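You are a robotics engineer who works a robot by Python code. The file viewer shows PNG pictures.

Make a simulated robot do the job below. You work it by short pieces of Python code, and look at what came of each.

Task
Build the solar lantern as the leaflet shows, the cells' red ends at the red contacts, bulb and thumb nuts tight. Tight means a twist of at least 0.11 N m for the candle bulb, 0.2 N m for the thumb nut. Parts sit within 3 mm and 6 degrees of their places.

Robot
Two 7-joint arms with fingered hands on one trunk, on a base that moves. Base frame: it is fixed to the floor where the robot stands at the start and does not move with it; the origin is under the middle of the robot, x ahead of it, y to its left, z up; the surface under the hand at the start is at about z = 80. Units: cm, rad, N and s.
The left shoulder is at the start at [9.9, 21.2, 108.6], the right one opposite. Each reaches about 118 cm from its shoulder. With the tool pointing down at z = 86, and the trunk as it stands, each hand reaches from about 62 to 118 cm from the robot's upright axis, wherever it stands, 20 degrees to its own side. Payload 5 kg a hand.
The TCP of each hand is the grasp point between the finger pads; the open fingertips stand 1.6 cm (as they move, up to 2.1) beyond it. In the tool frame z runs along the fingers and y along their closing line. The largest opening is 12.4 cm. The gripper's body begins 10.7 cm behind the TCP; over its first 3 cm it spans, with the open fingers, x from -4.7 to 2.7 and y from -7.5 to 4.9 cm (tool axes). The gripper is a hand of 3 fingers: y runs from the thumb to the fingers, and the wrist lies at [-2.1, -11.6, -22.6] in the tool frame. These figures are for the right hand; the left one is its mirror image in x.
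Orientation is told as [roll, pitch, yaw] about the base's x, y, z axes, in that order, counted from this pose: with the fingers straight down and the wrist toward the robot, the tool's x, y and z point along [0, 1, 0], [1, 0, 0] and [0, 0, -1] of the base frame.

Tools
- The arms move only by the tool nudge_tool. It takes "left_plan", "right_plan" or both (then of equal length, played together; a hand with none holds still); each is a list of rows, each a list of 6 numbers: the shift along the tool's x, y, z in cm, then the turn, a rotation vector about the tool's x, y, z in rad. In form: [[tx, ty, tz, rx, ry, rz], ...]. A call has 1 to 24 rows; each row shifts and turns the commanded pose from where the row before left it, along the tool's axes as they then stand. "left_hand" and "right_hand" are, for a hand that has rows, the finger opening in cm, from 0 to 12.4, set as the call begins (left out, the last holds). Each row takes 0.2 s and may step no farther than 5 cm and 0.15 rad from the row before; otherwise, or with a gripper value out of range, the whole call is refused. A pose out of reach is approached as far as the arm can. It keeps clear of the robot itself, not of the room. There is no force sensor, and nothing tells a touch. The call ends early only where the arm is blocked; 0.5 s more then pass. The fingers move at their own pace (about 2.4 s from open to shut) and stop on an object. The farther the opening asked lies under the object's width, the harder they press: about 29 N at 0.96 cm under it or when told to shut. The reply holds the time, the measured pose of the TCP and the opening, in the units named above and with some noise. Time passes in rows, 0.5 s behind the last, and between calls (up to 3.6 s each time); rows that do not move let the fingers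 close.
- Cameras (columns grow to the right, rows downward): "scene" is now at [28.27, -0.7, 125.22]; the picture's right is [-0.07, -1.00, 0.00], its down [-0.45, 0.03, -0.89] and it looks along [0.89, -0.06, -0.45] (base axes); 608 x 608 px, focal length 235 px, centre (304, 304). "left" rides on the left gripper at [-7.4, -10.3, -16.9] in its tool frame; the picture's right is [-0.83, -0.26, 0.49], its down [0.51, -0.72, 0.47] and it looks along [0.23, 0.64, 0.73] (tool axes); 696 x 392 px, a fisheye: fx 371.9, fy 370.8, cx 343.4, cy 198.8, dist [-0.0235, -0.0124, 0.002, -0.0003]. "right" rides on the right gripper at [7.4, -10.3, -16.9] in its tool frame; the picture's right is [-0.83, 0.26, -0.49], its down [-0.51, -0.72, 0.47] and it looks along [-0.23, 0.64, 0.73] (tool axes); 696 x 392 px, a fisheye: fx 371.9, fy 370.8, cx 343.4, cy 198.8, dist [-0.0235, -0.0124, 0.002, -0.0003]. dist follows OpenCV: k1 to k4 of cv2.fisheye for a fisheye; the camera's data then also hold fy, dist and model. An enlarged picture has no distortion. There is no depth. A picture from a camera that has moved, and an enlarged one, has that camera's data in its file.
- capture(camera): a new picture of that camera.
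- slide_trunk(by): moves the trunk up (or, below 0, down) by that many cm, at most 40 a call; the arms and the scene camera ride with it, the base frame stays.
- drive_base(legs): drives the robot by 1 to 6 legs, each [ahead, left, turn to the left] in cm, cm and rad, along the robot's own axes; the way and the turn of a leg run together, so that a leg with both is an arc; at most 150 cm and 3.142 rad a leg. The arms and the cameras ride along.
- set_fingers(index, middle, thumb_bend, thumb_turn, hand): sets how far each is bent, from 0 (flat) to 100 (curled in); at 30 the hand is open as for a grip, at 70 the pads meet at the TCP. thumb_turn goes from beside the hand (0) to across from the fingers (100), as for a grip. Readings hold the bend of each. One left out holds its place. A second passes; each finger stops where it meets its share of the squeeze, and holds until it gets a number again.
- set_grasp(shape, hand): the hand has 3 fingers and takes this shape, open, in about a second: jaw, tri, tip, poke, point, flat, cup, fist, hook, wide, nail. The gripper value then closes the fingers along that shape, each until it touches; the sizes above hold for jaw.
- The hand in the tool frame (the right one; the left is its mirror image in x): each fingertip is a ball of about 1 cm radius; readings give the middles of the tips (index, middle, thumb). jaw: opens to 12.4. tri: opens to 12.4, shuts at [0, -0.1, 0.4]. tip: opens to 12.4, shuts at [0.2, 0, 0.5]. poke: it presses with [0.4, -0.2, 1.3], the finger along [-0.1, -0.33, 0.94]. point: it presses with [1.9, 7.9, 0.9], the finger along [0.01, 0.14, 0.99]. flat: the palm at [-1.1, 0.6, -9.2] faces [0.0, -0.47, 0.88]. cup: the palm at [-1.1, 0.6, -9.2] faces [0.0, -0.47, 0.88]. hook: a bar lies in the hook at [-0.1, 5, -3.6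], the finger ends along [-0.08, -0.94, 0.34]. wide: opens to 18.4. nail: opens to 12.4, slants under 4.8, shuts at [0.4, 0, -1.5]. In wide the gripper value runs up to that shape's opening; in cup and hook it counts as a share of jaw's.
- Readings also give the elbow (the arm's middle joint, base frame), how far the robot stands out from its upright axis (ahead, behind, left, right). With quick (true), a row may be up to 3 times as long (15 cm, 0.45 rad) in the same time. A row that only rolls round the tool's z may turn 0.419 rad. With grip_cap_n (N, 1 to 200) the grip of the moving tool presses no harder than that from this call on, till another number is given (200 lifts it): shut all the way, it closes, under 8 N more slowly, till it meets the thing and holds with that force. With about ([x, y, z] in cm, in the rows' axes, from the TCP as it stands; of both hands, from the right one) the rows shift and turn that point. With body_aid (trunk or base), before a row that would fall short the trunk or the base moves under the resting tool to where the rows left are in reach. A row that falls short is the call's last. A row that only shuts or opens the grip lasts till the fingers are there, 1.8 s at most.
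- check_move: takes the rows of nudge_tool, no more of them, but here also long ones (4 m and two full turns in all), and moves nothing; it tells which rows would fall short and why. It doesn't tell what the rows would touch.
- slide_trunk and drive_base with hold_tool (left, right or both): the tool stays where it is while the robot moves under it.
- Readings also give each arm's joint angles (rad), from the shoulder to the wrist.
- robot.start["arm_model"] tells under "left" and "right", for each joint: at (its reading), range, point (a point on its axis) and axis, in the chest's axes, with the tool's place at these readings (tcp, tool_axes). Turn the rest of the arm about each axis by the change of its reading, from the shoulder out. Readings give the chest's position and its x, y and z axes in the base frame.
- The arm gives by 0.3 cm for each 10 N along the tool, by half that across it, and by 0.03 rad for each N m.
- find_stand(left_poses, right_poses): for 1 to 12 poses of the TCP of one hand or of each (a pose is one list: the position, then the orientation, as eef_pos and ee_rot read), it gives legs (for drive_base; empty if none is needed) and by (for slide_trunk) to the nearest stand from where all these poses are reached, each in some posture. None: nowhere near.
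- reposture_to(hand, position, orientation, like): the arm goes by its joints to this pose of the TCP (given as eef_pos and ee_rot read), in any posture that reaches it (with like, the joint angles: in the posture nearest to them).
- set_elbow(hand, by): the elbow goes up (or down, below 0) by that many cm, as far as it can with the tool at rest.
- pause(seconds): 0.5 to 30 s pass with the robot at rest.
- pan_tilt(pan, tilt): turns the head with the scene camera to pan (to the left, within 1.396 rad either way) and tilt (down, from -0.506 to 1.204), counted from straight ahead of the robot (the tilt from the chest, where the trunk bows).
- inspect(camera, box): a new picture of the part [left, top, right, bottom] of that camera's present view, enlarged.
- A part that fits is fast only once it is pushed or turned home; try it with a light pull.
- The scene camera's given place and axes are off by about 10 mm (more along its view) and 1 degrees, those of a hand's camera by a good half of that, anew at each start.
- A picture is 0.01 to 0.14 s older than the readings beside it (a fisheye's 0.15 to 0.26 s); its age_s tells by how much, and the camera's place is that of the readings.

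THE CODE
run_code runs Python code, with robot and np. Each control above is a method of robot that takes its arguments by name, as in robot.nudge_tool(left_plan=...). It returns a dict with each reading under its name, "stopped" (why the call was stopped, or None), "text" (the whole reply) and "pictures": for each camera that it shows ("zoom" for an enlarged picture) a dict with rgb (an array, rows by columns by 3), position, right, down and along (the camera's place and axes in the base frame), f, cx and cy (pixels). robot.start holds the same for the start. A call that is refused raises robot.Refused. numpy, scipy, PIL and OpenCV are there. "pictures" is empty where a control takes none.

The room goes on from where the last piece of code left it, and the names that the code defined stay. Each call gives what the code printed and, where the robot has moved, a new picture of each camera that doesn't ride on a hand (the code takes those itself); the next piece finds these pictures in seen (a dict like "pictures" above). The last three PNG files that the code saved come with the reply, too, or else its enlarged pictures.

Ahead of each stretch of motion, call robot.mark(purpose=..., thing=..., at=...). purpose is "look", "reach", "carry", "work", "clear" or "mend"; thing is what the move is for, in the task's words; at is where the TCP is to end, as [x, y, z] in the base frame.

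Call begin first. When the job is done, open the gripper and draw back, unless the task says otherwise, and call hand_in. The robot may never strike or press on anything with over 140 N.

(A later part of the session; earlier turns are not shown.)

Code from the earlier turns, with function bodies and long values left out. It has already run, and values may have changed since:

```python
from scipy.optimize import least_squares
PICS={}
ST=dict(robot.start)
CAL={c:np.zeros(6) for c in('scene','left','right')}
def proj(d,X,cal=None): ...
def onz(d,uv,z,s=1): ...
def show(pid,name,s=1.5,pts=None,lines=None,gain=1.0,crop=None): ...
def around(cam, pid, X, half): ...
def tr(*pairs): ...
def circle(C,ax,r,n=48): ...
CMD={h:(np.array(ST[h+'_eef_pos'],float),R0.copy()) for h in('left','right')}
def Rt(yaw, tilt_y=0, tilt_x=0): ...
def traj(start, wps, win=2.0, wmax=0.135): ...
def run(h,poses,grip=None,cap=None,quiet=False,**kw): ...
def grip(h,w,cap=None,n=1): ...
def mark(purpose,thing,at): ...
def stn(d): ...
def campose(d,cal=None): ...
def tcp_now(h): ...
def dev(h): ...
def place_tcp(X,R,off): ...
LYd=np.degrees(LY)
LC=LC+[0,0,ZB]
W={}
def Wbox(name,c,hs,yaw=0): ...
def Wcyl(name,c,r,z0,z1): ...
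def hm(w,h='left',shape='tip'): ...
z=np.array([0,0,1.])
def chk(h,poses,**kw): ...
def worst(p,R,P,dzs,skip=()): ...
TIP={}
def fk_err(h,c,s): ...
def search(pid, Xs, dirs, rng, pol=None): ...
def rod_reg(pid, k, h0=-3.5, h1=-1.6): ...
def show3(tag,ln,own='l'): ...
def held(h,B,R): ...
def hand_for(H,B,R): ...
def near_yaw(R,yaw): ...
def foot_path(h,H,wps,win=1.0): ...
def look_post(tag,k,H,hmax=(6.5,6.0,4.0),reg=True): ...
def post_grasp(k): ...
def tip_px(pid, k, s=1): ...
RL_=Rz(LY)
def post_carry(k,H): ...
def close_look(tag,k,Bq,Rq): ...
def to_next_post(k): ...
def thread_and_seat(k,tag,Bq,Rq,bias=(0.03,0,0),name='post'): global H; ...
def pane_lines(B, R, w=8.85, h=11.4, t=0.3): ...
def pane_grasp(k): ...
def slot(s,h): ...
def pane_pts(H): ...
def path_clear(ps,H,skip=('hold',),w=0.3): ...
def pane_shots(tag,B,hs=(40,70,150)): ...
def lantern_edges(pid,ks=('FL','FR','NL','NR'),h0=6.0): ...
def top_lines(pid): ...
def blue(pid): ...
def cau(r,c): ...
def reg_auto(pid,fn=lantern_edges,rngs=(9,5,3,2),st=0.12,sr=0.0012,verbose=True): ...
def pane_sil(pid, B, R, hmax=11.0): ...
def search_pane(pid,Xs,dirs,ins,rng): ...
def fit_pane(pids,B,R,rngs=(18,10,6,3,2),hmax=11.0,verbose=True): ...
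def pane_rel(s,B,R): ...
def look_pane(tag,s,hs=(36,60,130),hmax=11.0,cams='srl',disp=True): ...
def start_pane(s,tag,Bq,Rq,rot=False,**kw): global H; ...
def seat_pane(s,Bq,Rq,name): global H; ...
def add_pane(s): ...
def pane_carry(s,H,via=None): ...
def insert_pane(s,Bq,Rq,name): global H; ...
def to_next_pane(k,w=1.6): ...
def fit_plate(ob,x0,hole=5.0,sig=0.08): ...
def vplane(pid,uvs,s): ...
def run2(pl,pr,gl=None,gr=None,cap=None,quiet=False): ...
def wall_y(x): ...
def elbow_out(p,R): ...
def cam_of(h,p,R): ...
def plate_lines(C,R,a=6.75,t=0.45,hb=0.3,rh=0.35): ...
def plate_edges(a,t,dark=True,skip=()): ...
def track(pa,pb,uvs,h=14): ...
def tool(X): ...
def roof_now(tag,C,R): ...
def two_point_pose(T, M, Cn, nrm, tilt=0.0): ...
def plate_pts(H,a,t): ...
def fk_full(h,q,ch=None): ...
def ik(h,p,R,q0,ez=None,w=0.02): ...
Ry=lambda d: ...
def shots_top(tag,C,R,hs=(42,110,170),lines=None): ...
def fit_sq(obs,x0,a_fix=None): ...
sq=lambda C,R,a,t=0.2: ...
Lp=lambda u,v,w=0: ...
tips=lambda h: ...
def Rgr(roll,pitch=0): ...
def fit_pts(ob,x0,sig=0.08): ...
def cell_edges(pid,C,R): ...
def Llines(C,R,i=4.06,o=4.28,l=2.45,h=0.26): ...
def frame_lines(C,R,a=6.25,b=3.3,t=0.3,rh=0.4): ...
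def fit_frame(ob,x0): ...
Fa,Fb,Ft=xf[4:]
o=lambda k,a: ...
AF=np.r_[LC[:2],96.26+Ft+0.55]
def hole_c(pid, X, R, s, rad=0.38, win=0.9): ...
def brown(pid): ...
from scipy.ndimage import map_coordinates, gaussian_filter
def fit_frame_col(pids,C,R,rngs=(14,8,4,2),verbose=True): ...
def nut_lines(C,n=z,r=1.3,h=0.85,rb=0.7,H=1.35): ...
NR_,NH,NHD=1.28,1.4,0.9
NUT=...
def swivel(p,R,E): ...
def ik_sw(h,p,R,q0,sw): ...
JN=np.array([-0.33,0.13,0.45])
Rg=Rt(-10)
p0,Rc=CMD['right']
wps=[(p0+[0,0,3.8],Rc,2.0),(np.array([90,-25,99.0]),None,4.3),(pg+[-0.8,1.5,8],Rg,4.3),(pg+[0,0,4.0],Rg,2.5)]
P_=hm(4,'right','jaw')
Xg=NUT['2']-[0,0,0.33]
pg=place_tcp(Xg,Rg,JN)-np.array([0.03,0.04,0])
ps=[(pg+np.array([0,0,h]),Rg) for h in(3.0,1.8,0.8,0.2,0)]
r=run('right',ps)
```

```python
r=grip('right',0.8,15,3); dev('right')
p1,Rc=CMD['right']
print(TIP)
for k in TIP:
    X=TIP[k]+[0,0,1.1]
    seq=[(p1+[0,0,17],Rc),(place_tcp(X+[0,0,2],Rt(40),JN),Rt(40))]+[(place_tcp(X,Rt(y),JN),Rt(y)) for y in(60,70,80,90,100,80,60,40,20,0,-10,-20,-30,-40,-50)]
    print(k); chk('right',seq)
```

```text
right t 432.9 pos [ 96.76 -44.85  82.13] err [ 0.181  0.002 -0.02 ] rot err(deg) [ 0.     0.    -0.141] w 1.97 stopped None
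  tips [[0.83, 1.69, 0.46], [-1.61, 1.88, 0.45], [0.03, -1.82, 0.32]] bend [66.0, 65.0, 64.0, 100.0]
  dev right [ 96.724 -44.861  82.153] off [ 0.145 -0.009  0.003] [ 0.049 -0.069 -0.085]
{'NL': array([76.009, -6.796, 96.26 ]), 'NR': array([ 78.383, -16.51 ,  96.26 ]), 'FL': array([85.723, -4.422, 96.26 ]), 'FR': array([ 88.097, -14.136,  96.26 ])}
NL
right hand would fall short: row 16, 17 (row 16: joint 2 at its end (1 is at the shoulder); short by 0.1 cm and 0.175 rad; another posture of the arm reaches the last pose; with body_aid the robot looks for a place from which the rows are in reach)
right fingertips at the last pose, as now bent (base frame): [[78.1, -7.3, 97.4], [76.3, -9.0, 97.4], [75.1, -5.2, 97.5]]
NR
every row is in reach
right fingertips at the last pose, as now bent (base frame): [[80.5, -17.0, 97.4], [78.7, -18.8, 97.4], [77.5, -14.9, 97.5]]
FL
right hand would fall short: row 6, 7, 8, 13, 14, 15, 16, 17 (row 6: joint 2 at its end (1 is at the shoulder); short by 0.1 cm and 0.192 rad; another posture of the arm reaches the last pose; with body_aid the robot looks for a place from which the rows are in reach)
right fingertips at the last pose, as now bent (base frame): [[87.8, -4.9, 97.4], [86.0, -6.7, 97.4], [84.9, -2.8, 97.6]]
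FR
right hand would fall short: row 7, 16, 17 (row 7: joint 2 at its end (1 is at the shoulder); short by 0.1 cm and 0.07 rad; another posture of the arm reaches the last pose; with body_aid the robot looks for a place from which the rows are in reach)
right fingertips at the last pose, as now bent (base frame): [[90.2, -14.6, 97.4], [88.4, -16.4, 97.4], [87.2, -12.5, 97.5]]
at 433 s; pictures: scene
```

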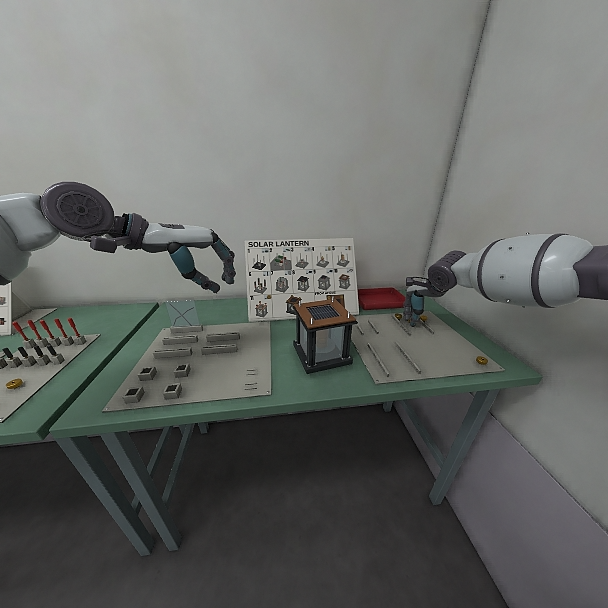

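```python
W.pop('nut2')
HN=np.array([-0.3,0.12,0.12])     # nut top centre in the tool frame (first guess)
Xh=TIP['NR']+[0,0,1.45+0.55]; Rh=Rt(90); ph=place_tcp(Xh,Rh,HN)
wps=[(p1+[0,0,2.5],Rc,1.5),(np.array([92,-38,95.]),Rt(15),4.2),(np.array([84,-25,100.2]),Rt(60),4.2),(ph+[0,0,1.6],Rh,4.0),(ph,Rh,1.2)]
ps=traj(CMD['right'],wps,2.0); print(len(ps)); r=chk('right',ps)
P_=hm(2,'right','jaw'); print([(worst(p,R,P_,[0])[0][1]) for p,R in ps],np.min([elbow_out(p,R)[1:] for p,R in ps],0))
if 'every row' in r['text']:
    mark('carry','thumb nut',ph)
    r=run('right',ps+[ps[-1]]*2); dev('right'); print(ST['right_fingertips'],ST['right_joint angles'])
    pids=shots_top('nA',AF-np.array([0,0,3]),RL_,hs=(40,95,180))
    for cam,hf in(('scene',12),('left',18),('right',55)): around(cam,cam[0]+'nAz',Xh-[0,0,1.5],hf)
    for p in('snAz','lnAz','rnAz'): show(p,p+'.png',s=1.7 if p[0]=='s' else 1.5,lines=nut_lines(Xh,h=0.9,H=1.45,r=NR_)+[circle(TIP['NR'],z,0.19,12),circle(TIP['NR']-[0,0,1.6],z,0.3,12)],gain=1.3)
```

```text
18
every row is in reach
right fingertips at the last pose, as now bent (base frame): [[77.3, -15.0, 98.0], [79.8, -14.8, 98.0], [78.2, -18.5, 98.1]]
[(0.85, 'railB'), (1.31, 'nut1'), (2.86, 'nut1'), (5.86, 'railA'), (8.99, 'railA'), (10.24, 'leaflet'), (10.8, 'leaflet'), (10.85, 'leaflet'), (10.54, 'leaflet'), (9.8, 'roof'), (8.0, 'roof'), (6.22, 'roof'), (4.71, 'roof'), (2.96, 'rodNR'), (2.23, 'rodNR'), (2.14, 'rodNR'), (1.61, 'rodNR'), (1.43, 'rodNR')] [ 4.5 18. ]
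right t 437.0 pos [ 78.23 -16.61  98.47] err [0.147 0.02  0.09 ] rot err(deg) [-0.    -0.229 -0.103] w 1.72 stopped None
  dev right [ 78.249 -16.616  98.383] off [0.167 0.014 0.003] [ 0.075 -0.15  -0.141]
[[0.86, 1.55, 0.39], [-1.66, 1.81, 0.4], [0.03, -1.82, 0.32]] [-0.686, 2.323, 1.445, 1.518, 2.25, -1.234, -0.944]
  reg snA [-0.027  0.034  0.052] [ 0.01 -0.01 -0.02] n 47 med 0.36
  reg lnA [-0.092 -0.06  -0.025] [-0.    0.02 -0.03] n 42 med 0.22
  reg rnA [-0.168  0.046 -0.003] [0.   0.02 0.02] n 41 med 0.43
at 437 s; pictures: scene, snAz.png, lnAz.png, rnAz.png
```

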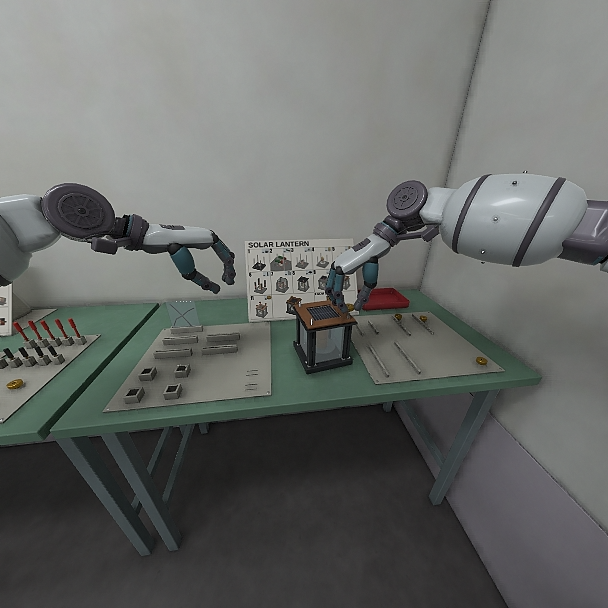

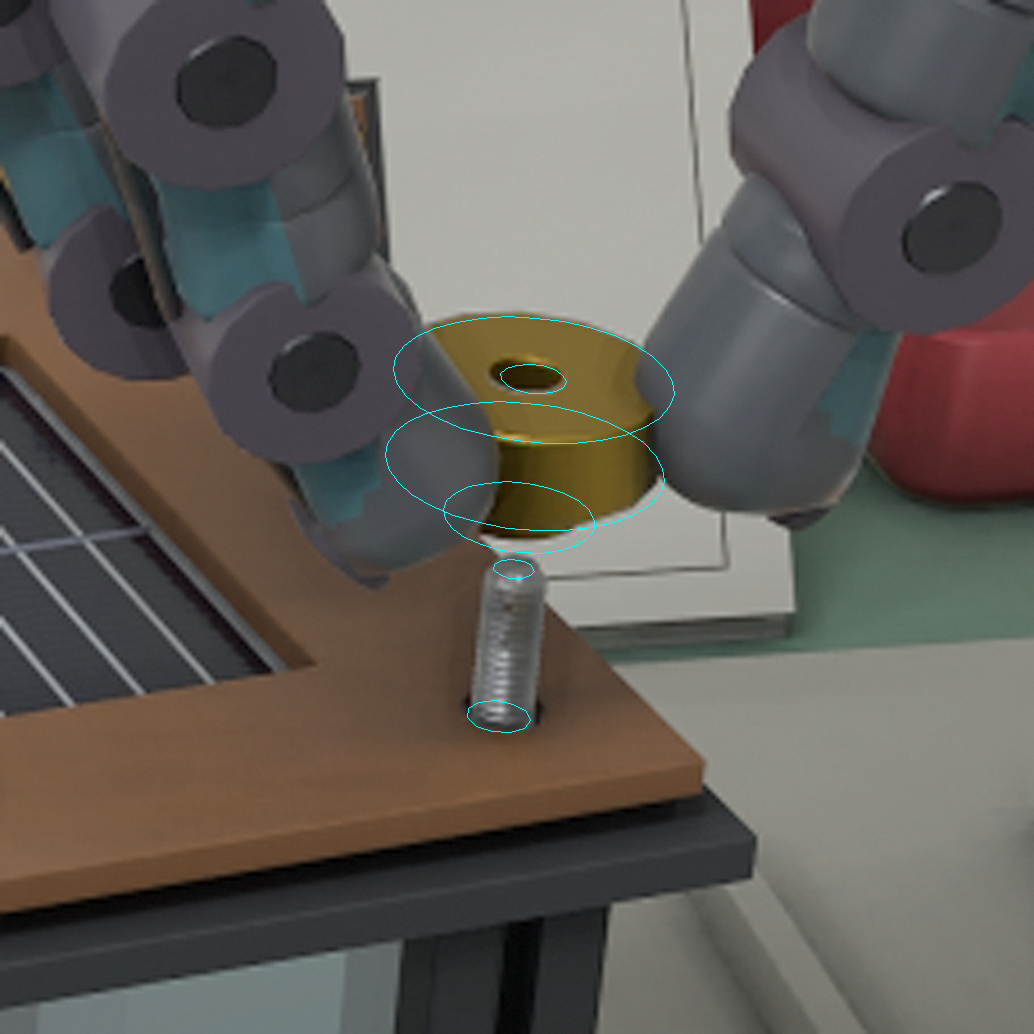

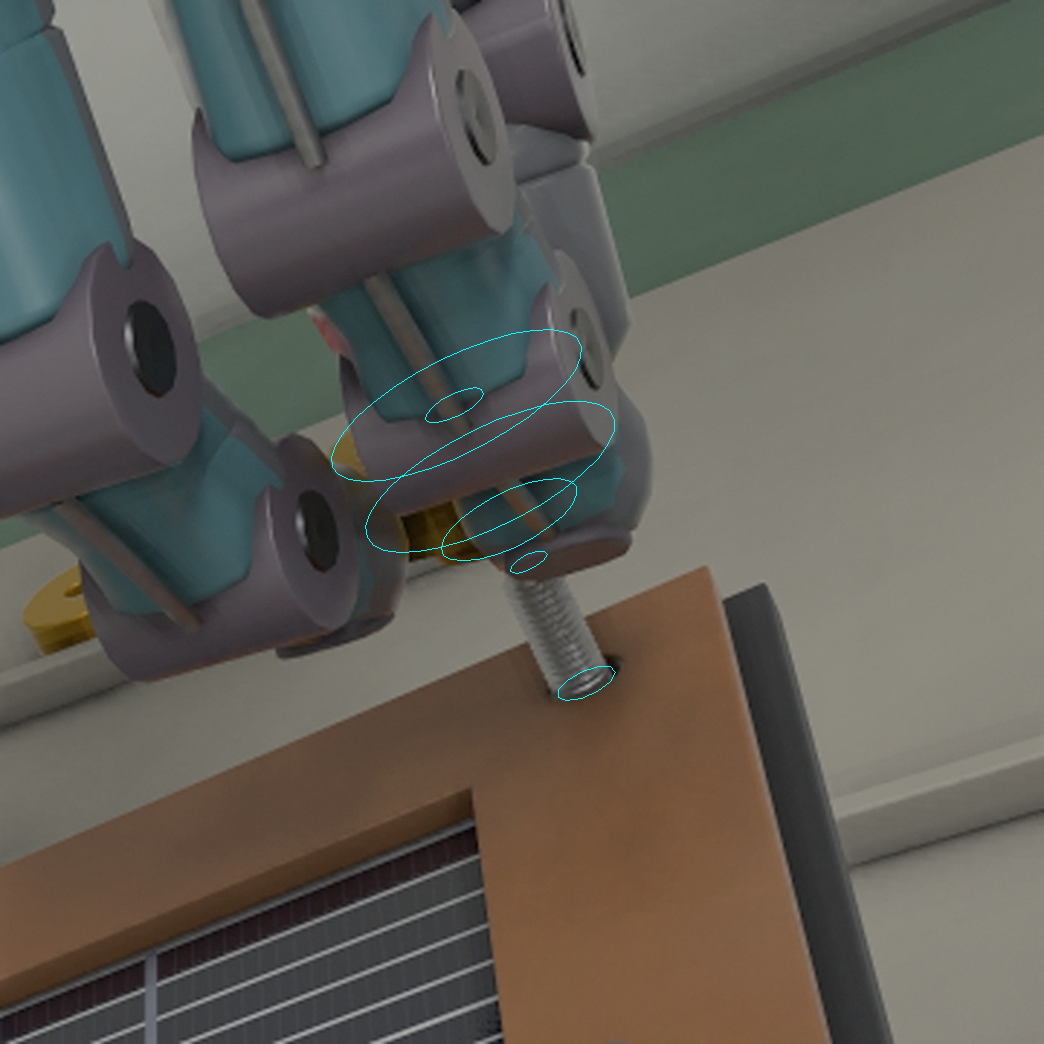

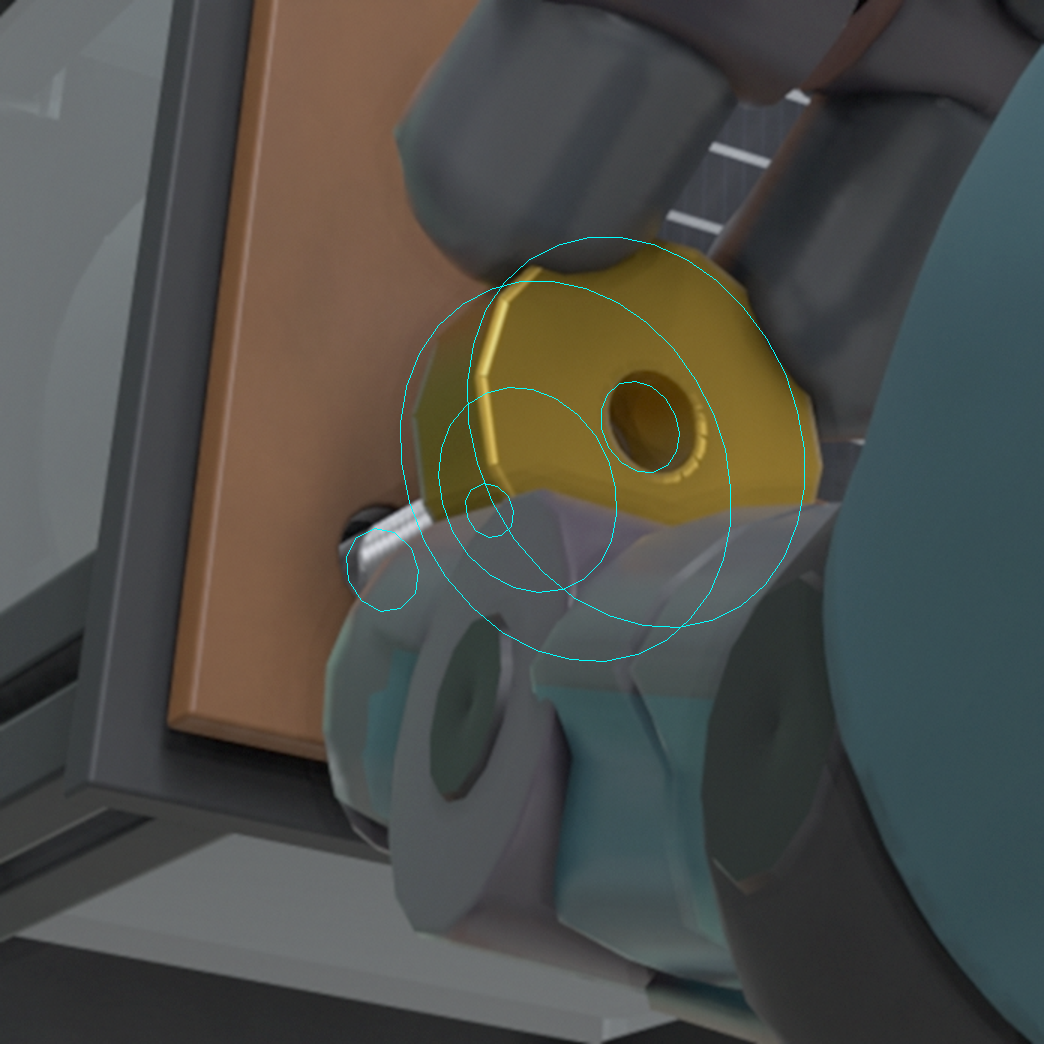

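```python
FCs,FRs=fit_frame_col(pids[:2],np.r_[LC[:2],94.68],RL_,rngs=(8,5,3,2))
def frame_obs(pid,C,R,rng):
    im=gaussian_filter(brown(pid),1.0); a_=PICS[pid]['rgb'].astype(float); brass=gaussian_filter(((a_[...,1]-a_[...,2])/(a_.sum(-1)+30)>0.17).astype(float),4)
    oc=R.T@(campose(PICS[pid])[0]-C); D=[]
    for a,sgn in((Fa,1),(Fb,-1)):
        for ax in(0,1):
            for sg in(-1,1):
                facing=sgn*(sg*oc[ax]-a)>0; w=-Ft if facing else 0
                ss=np.linspace(-a+0.2,a-0.2,40); L=np.zeros((40,3)); L[:,ax]=sg*a; L[:,1-ax]=ss; L[:,2]=w
                out=np.zeros(3); out[ax]=sg*sgn; al=np.zeros(3); al[1-ax]=1
                q=proj(pid,C+L@R.T); t=proj(pid,C+(L+al*0.1)@R.T)-q; t/=np.linalg.norm(t,axis=1)[:,None]; n=np.c_[t[:,1],-t[:,0]]
                n*=np.sign(np.sum((proj(pid,C+(L+out*0.1)@R.T)-q)*n,1))[:,None]
                ds=np.arange(-rng-2,rng+2.01,0.25); P=q[:,None]+ds[None,:,None]*n[:,None]-0.5
                v=map_coordinates(im,[P[...,1],P[...,0]],order=1,cval=np.nan); g=np.nan_to_num(v[:,:-8]-v[:,8:])
                j=g.argmax(1); m=(g.max(1)>0.03)&(map_coordinates(brass,[q[:,1],q[:,0]],order=1)<0.05); u=q+ds[j+4][:,None]*n
                D.append((C+L[m]@R.T,u[m],n[m]))
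    return [np.concatenate(x) for x in zip(*D)]
def reg_frame(pid,C,R,rngs=(14,8,4,3),st=0.15,verbose=True):
    d=PICS[pid]; key=stn(d); b=CAL.get(key,np.zeros(6)).copy(); b0=b.copy()
    for rng in rngs:
        CAL[key]=b; X,u,n=frame_obs(pid,C,R,rng)
        f=lambda x: np.r_[np.sum((proj(pid,X,{d['cam']:CAL[d['cam']],key:np.r_[x,b[3:]]})-u)*n,1),(x-b0[:3])/st*1.5]
        q=least_squares(f,b[:3]+1e-6,loss='cauchy',f_scale=max(0.7,rng/5),x_scale=0.1); b=np.r_[q.x,b[3:]]
    CAL[key]=b
    if verbose: print('  regF',pid,np.round(b[:3]-b0[:3],3),'n',len(X),'med',np.median(np.abs(q.fun[:-3])).round(2))
for p in pids: print(stn(PICS[p]),stn(PICS[p+'z']))
reg_frame('rnA',FCs,FRs)
for p in('snAz','rnAz'): show(p,p+'.png',s=1.7 if p[0]=='s' else 1.5,lines=frame_lines(FCs,FRs,Fa,Fb,Ft,0.38)+[circle(TIP['NR'],z,0.19,12),circle(TIP['NR']-[0,0,1.58],z,0.3,12)],gain=1.3)
show('rnA','c.png',s=1.5,lines=frame_lines(FCs,FRs,Fa,Fb,Ft,0.38),pts=list(TIP.values()),gain=1.3)
print(tr(('snAz',1.7,(527,375)),('rnAz',1.5,(655,422)))[0]-TIP['NR'],tr(('snAz',1.7,(527,375)),('rnAz',1.5,(655,422)))[1])
```

```text
['snA', 'lnA'] local [-0.008 -0.032 94.674] tilt [-0.21 -0.  ] dyaw 0.23 n 356 med 0.54
('scene', np.float64(28.24), np.float64(-0.69), np.float64(125.35)) ('scene', np.float64(28.24), np.float64(-0.69), np.float64(125.35))
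('left', np.float64(63.6), np.float64(23.25), np.float64(116.05)) ('left', np.float64(63.6), np.float64(23.25), np.float64(116.05))
('right', np.float64(70.77), np.float64(-26.9), np.float64(115.23)) ('right', np.float64(70.77), np.float64(-26.9), np.float64(115.23))
  regF rnA [ 0.102  0.006 -0.207] n 71 med 0.26
[0.127 0.013 1.964] [0.023 0.023]
at 437 s; pictures: snAz.png, rnAz.png, c.png
```

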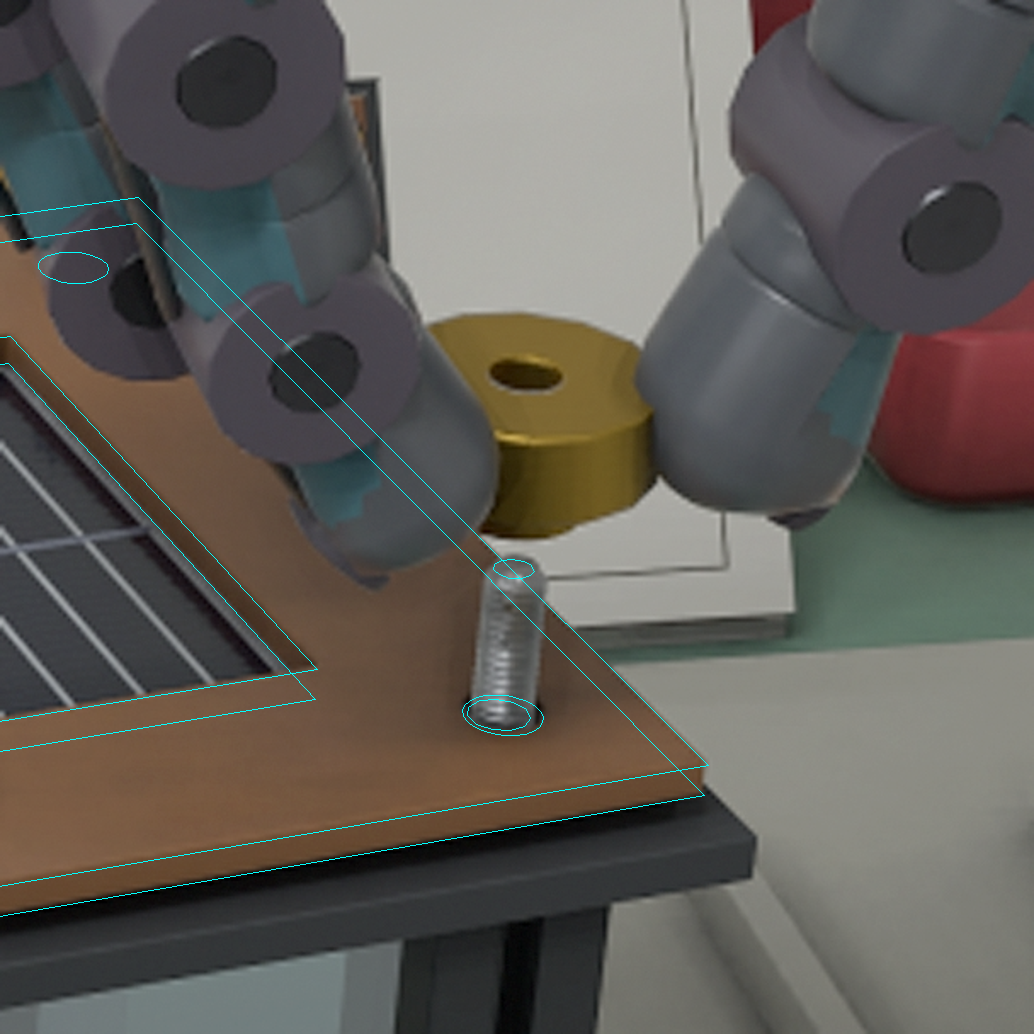

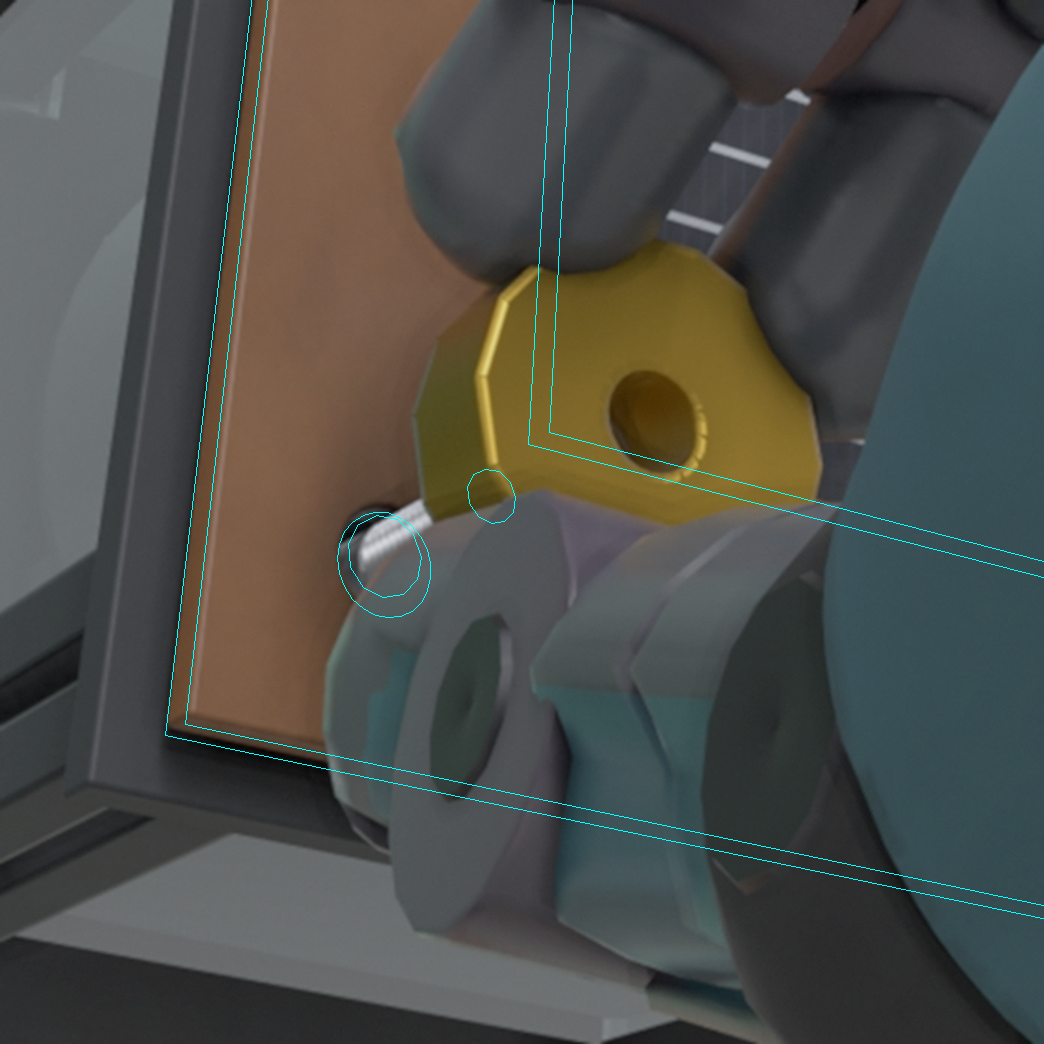

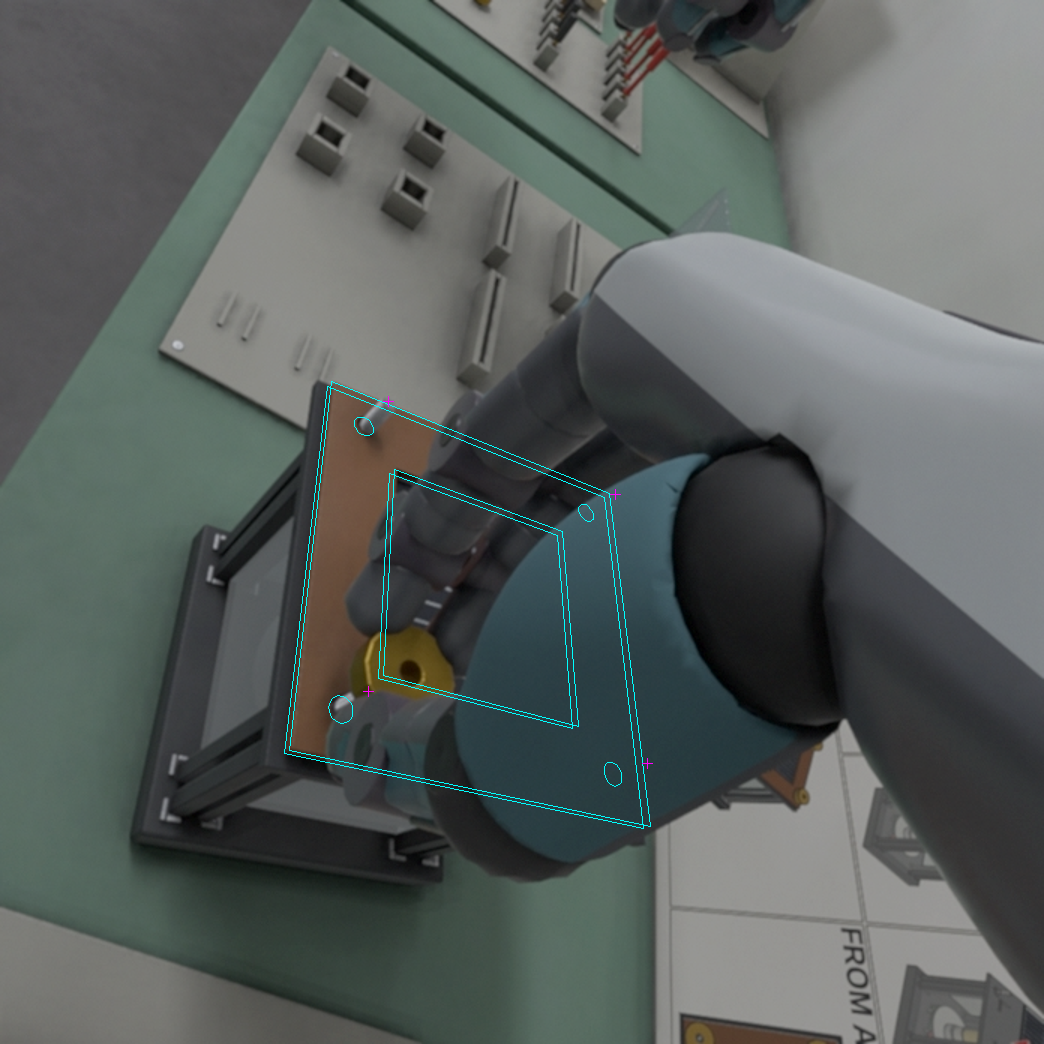

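```python
p0,Rc=CMD['right']; d=np.array([-0.15,-0.02,0])
ps=[(p0+d+np.array([0,0,-h]),Rc) for h in(0.1,0.35,0.6,0.82)]
r=run('right',ps+[ps[-1]]*2); dev('right'); print(ST['right_fingertips'],fk_err('right',CMD['right'],ST))
def nut_shots(tag,X,cams=('scene','left','right')):
    for cam in cams:
        around(cam,cam[0]+tag,AF-np.array([0,0,3]),{'scene':40,'left':95,'right':180}[cam]); 
        if cam!='right':
            try: reg_auto(cam[0]+tag,verbose=False)
            except Exception as e: print('reg',e)
        around(cam,cam[0]+tag+'z',X,{'scene':12,'left':18,'right':55}[cam])
nut_shots('nB',Xh-[0,0,1.5])
Xn=TIP['NR']+[0,0,1.964-0.82]
for p in('snBz','rnBz'): show(p,p+'.png',s=1.7 if p[0]=='s' else 1.5,lines=nut_lines(Xn,h=0.9,H=1.38,r=NR_,rb=0.67)+[circle(TIP['NR']-[0,0,1.58],z,0.3,12)],gain=1.3)
```

```text
right t 438.3 pos [ 78.   -16.66  97.58] err [ 0.067 -0.01   0.02 ] rot err(deg) [ 0.057 -0.115 -0.16 ] w 1.73 stopped None
  dev right [ 78.034 -16.657  97.543] off [ 0.102 -0.007 -0.017] [ 0.056 -0.174 -0.184]
[[0.86, 1.55, 0.39], [-1.66, 1.81, 0.4], [0.03, -1.82, 0.32]] (array([ 0.143, -0.035, -0.009]), array([ 0.005, -0.161, -0.186]))
at 438 s; pictures: scene, snBz.png, rnBz.png
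```

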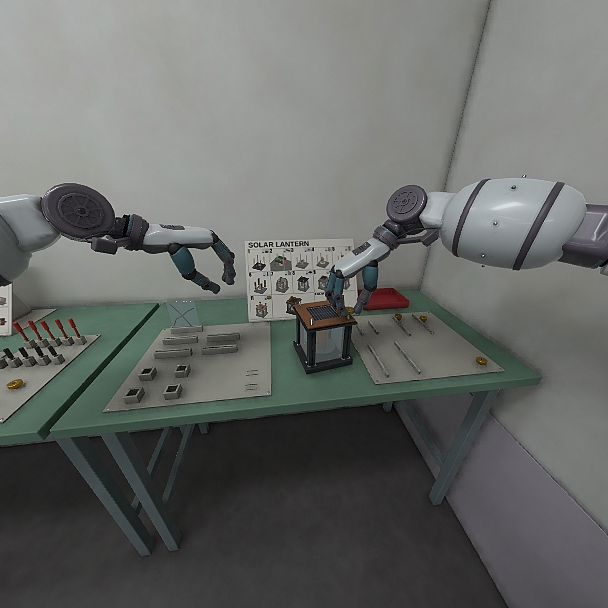

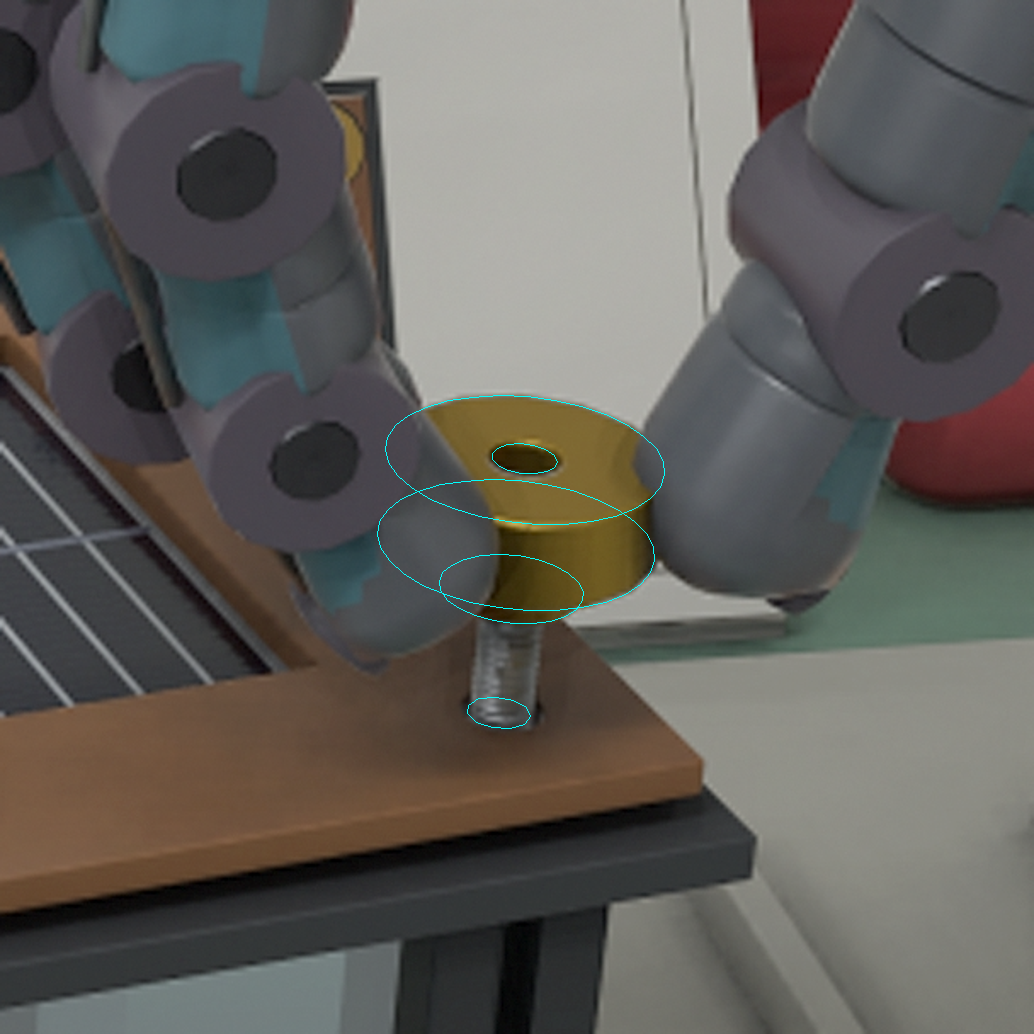

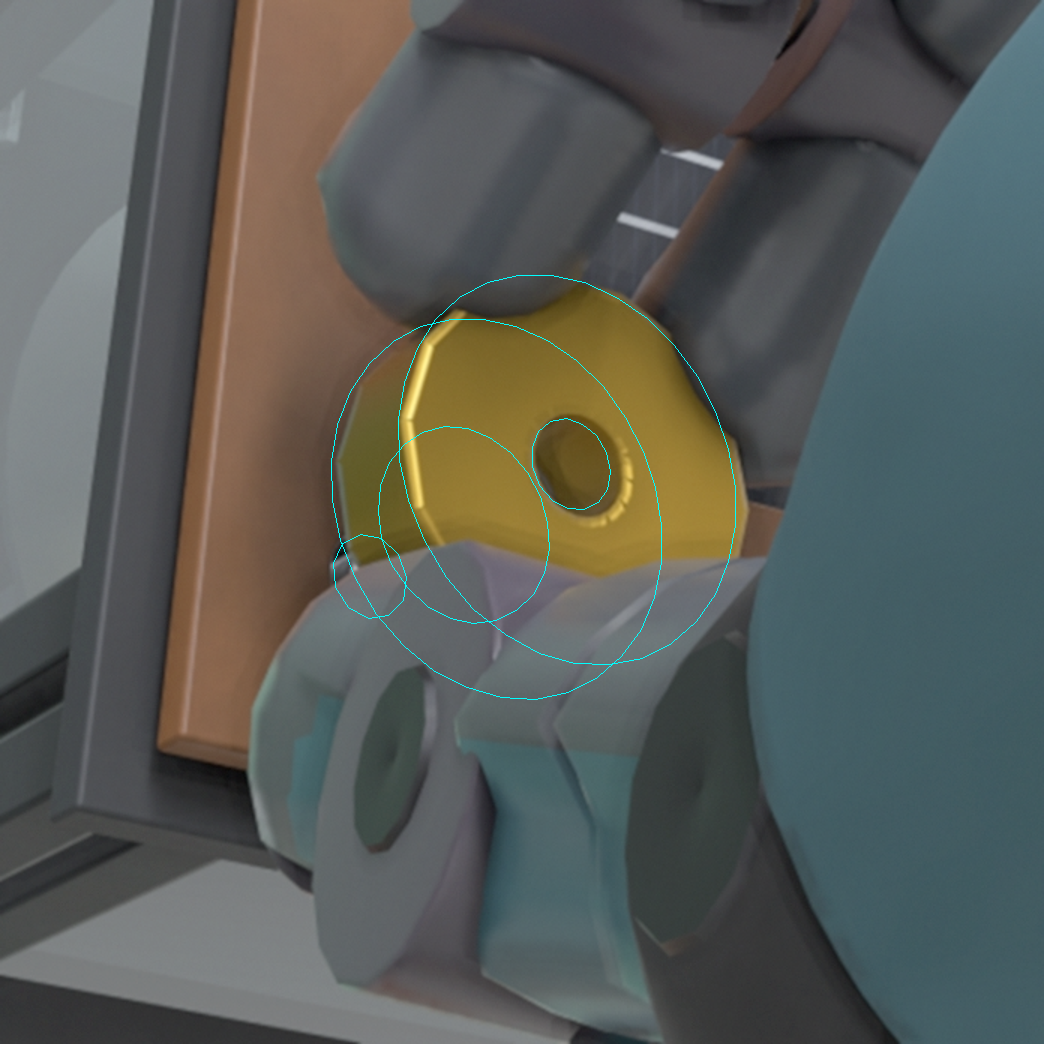

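```python
zs=[]
def zerr(h):
    e=[fk_err(h,CMD[h],ST)[0][2],ST[h+'_eef_pos'][2]-CMD[h][0][2],tcp_now(h)[0][2]-CMD[h][0][2]]; return np.round(e,3)
for i in range(3):
    p0,Rc=CMD['right']; r=run('right',[(p0+[0,0,-0.3],Rc)]*2,quiet=True); e=zerr('right'); print(CMD['right'][0],e,ST['right_fingertips'])
    if e.mean()>0.09: break
nut_shots('nC',Xh-[0,0,1.5],cams=('scene','right'))
Xn=TIP['NR']+[0,0,1.964-(98.38-CMD['right'][0][2])]; print(Xn)
for p in('snCz','rnCz'): show(p,p+'.png',s=1.7 if p[0]=='s' else 1.5,lines=nut_lines(Xn,h=0.9,H=1.38,r=NR_,rb=0.67),gain=1.3)
```

```text
[ 77.933 -16.65   97.26 ] [-0.046 -0.12  -0.069] [[0.86, 1.55, 0.39], [-1.66, 1.81, 0.4], [0.03, -1.82, 0.32]]
[ 77.933 -16.65   96.96 ] [0.008 0.04  0.083] [[0.86, 1.55, 0.39], [-1.66, 1.81, 0.4], [0.03, -1.82, 0.32]]
[ 77.933 -16.65   96.66 ] [ 0.003 -0.    -0.067] [[0.86, 1.55, 0.39], [-1.66, 1.81, 0.4], [0.06, -1.94, 0.31]]
[ 78.383 -16.51   96.504]
at 440 s; pictures: scene, snCz.png, rnCz.png
```

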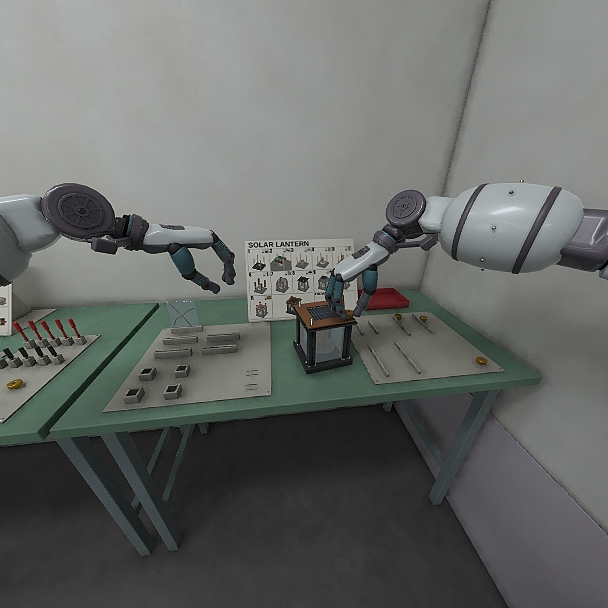

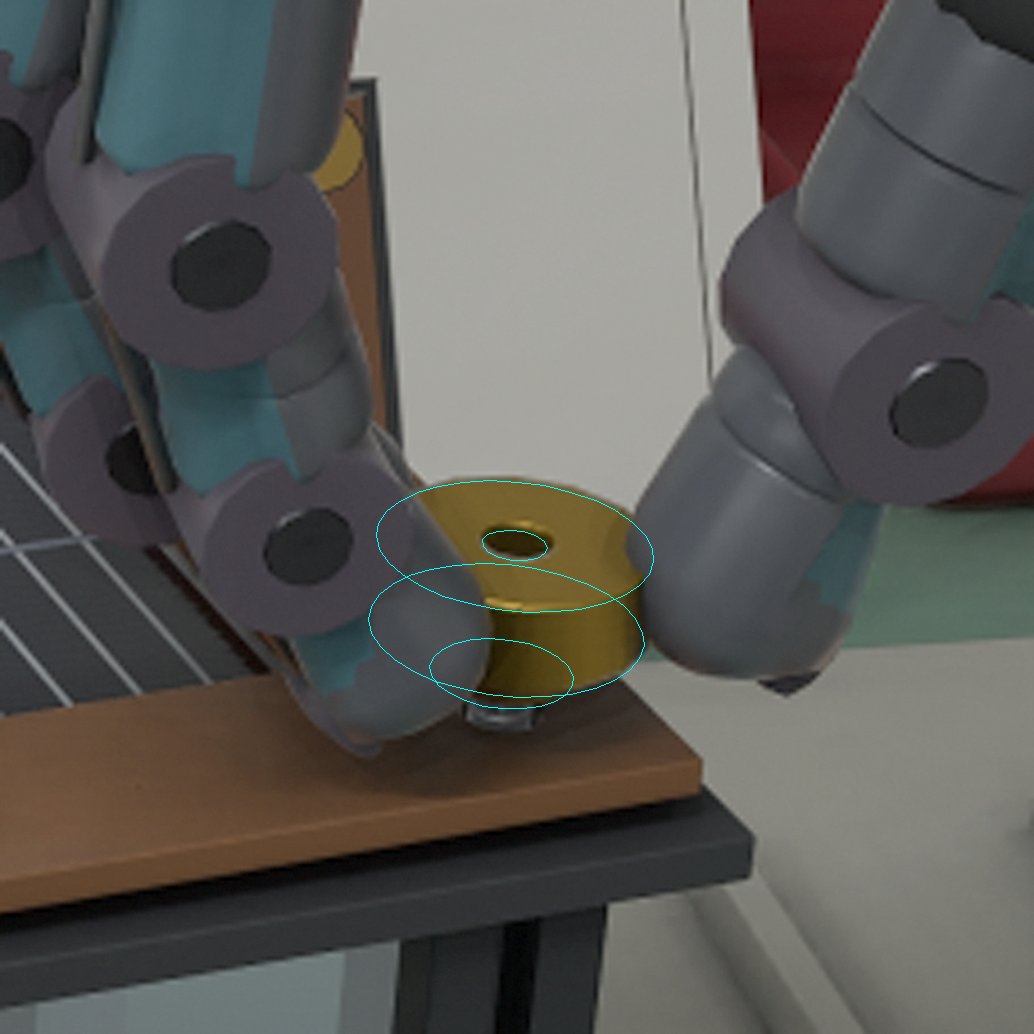

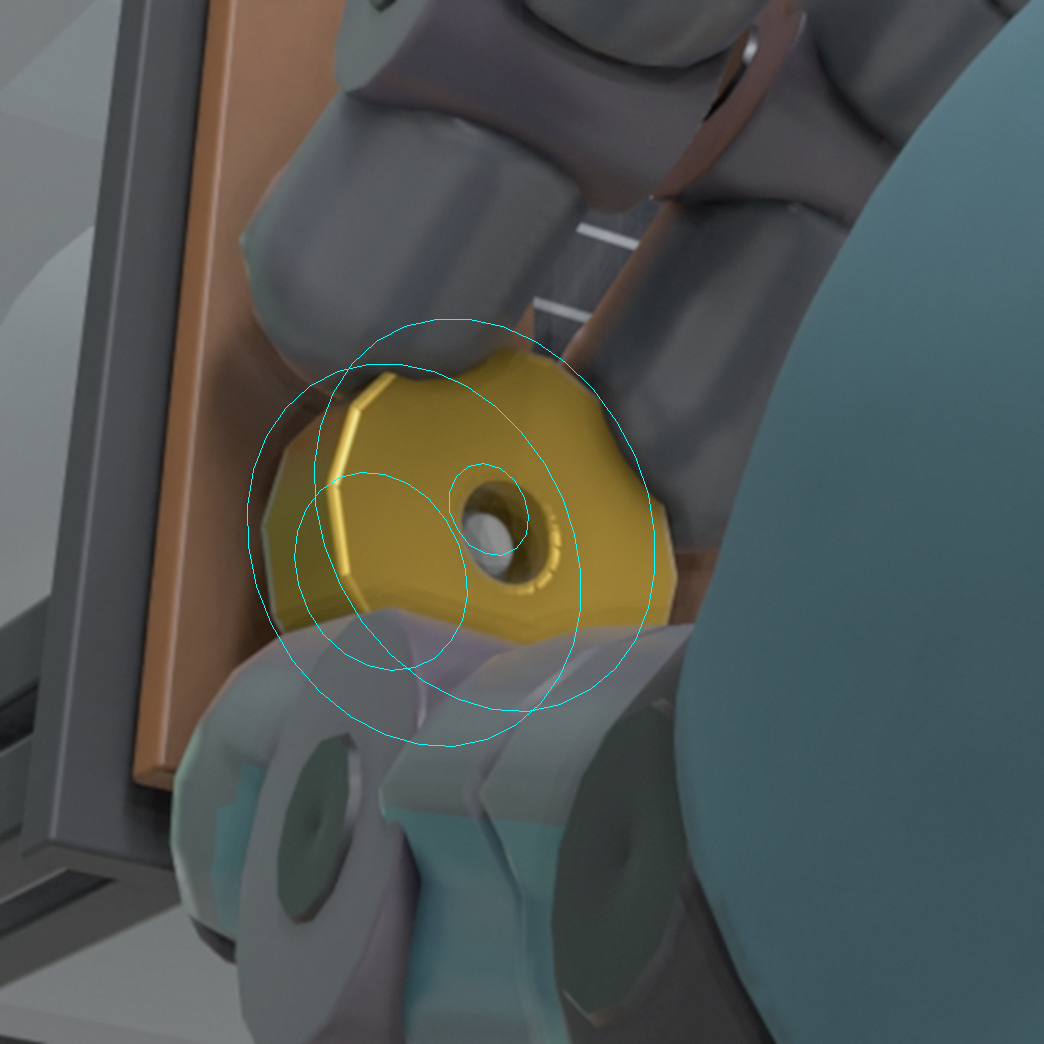

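```python
p0,Rc=CMD['right']; r=run('right',[(p0+[0,0,-0.25],Rc)]*2,quiet=True); print(CMD['right'][0],zerr('right'),ST['right_fingertips'])
nut_shots('nD',Xh-[0,0,1.5],cams=('scene','right'))
Xn=TIP['NR']+[0,0,1.964-(98.38-CMD['right'][0][2])]; print(Xn)
for p in('snDz','rnDz'): show(p,p+'.png',s=1.7 if p[0]=='s' else 1.5,lines=nut_lines(Xn,h=0.9,H=1.38,r=NR_,rb=0.67),gain=1.3)
```

```text
[ 77.933 -16.65   96.41 ] [0.266 0.2   0.265] [[0.86, 1.55, 0.39], [-1.49, 1.78, 0.42], [-0.03, -1.78, 0.35]]
[ 78.383 -16.51   96.254]
at 441 s; pictures: scene, snDz.png, rnDz.png
```

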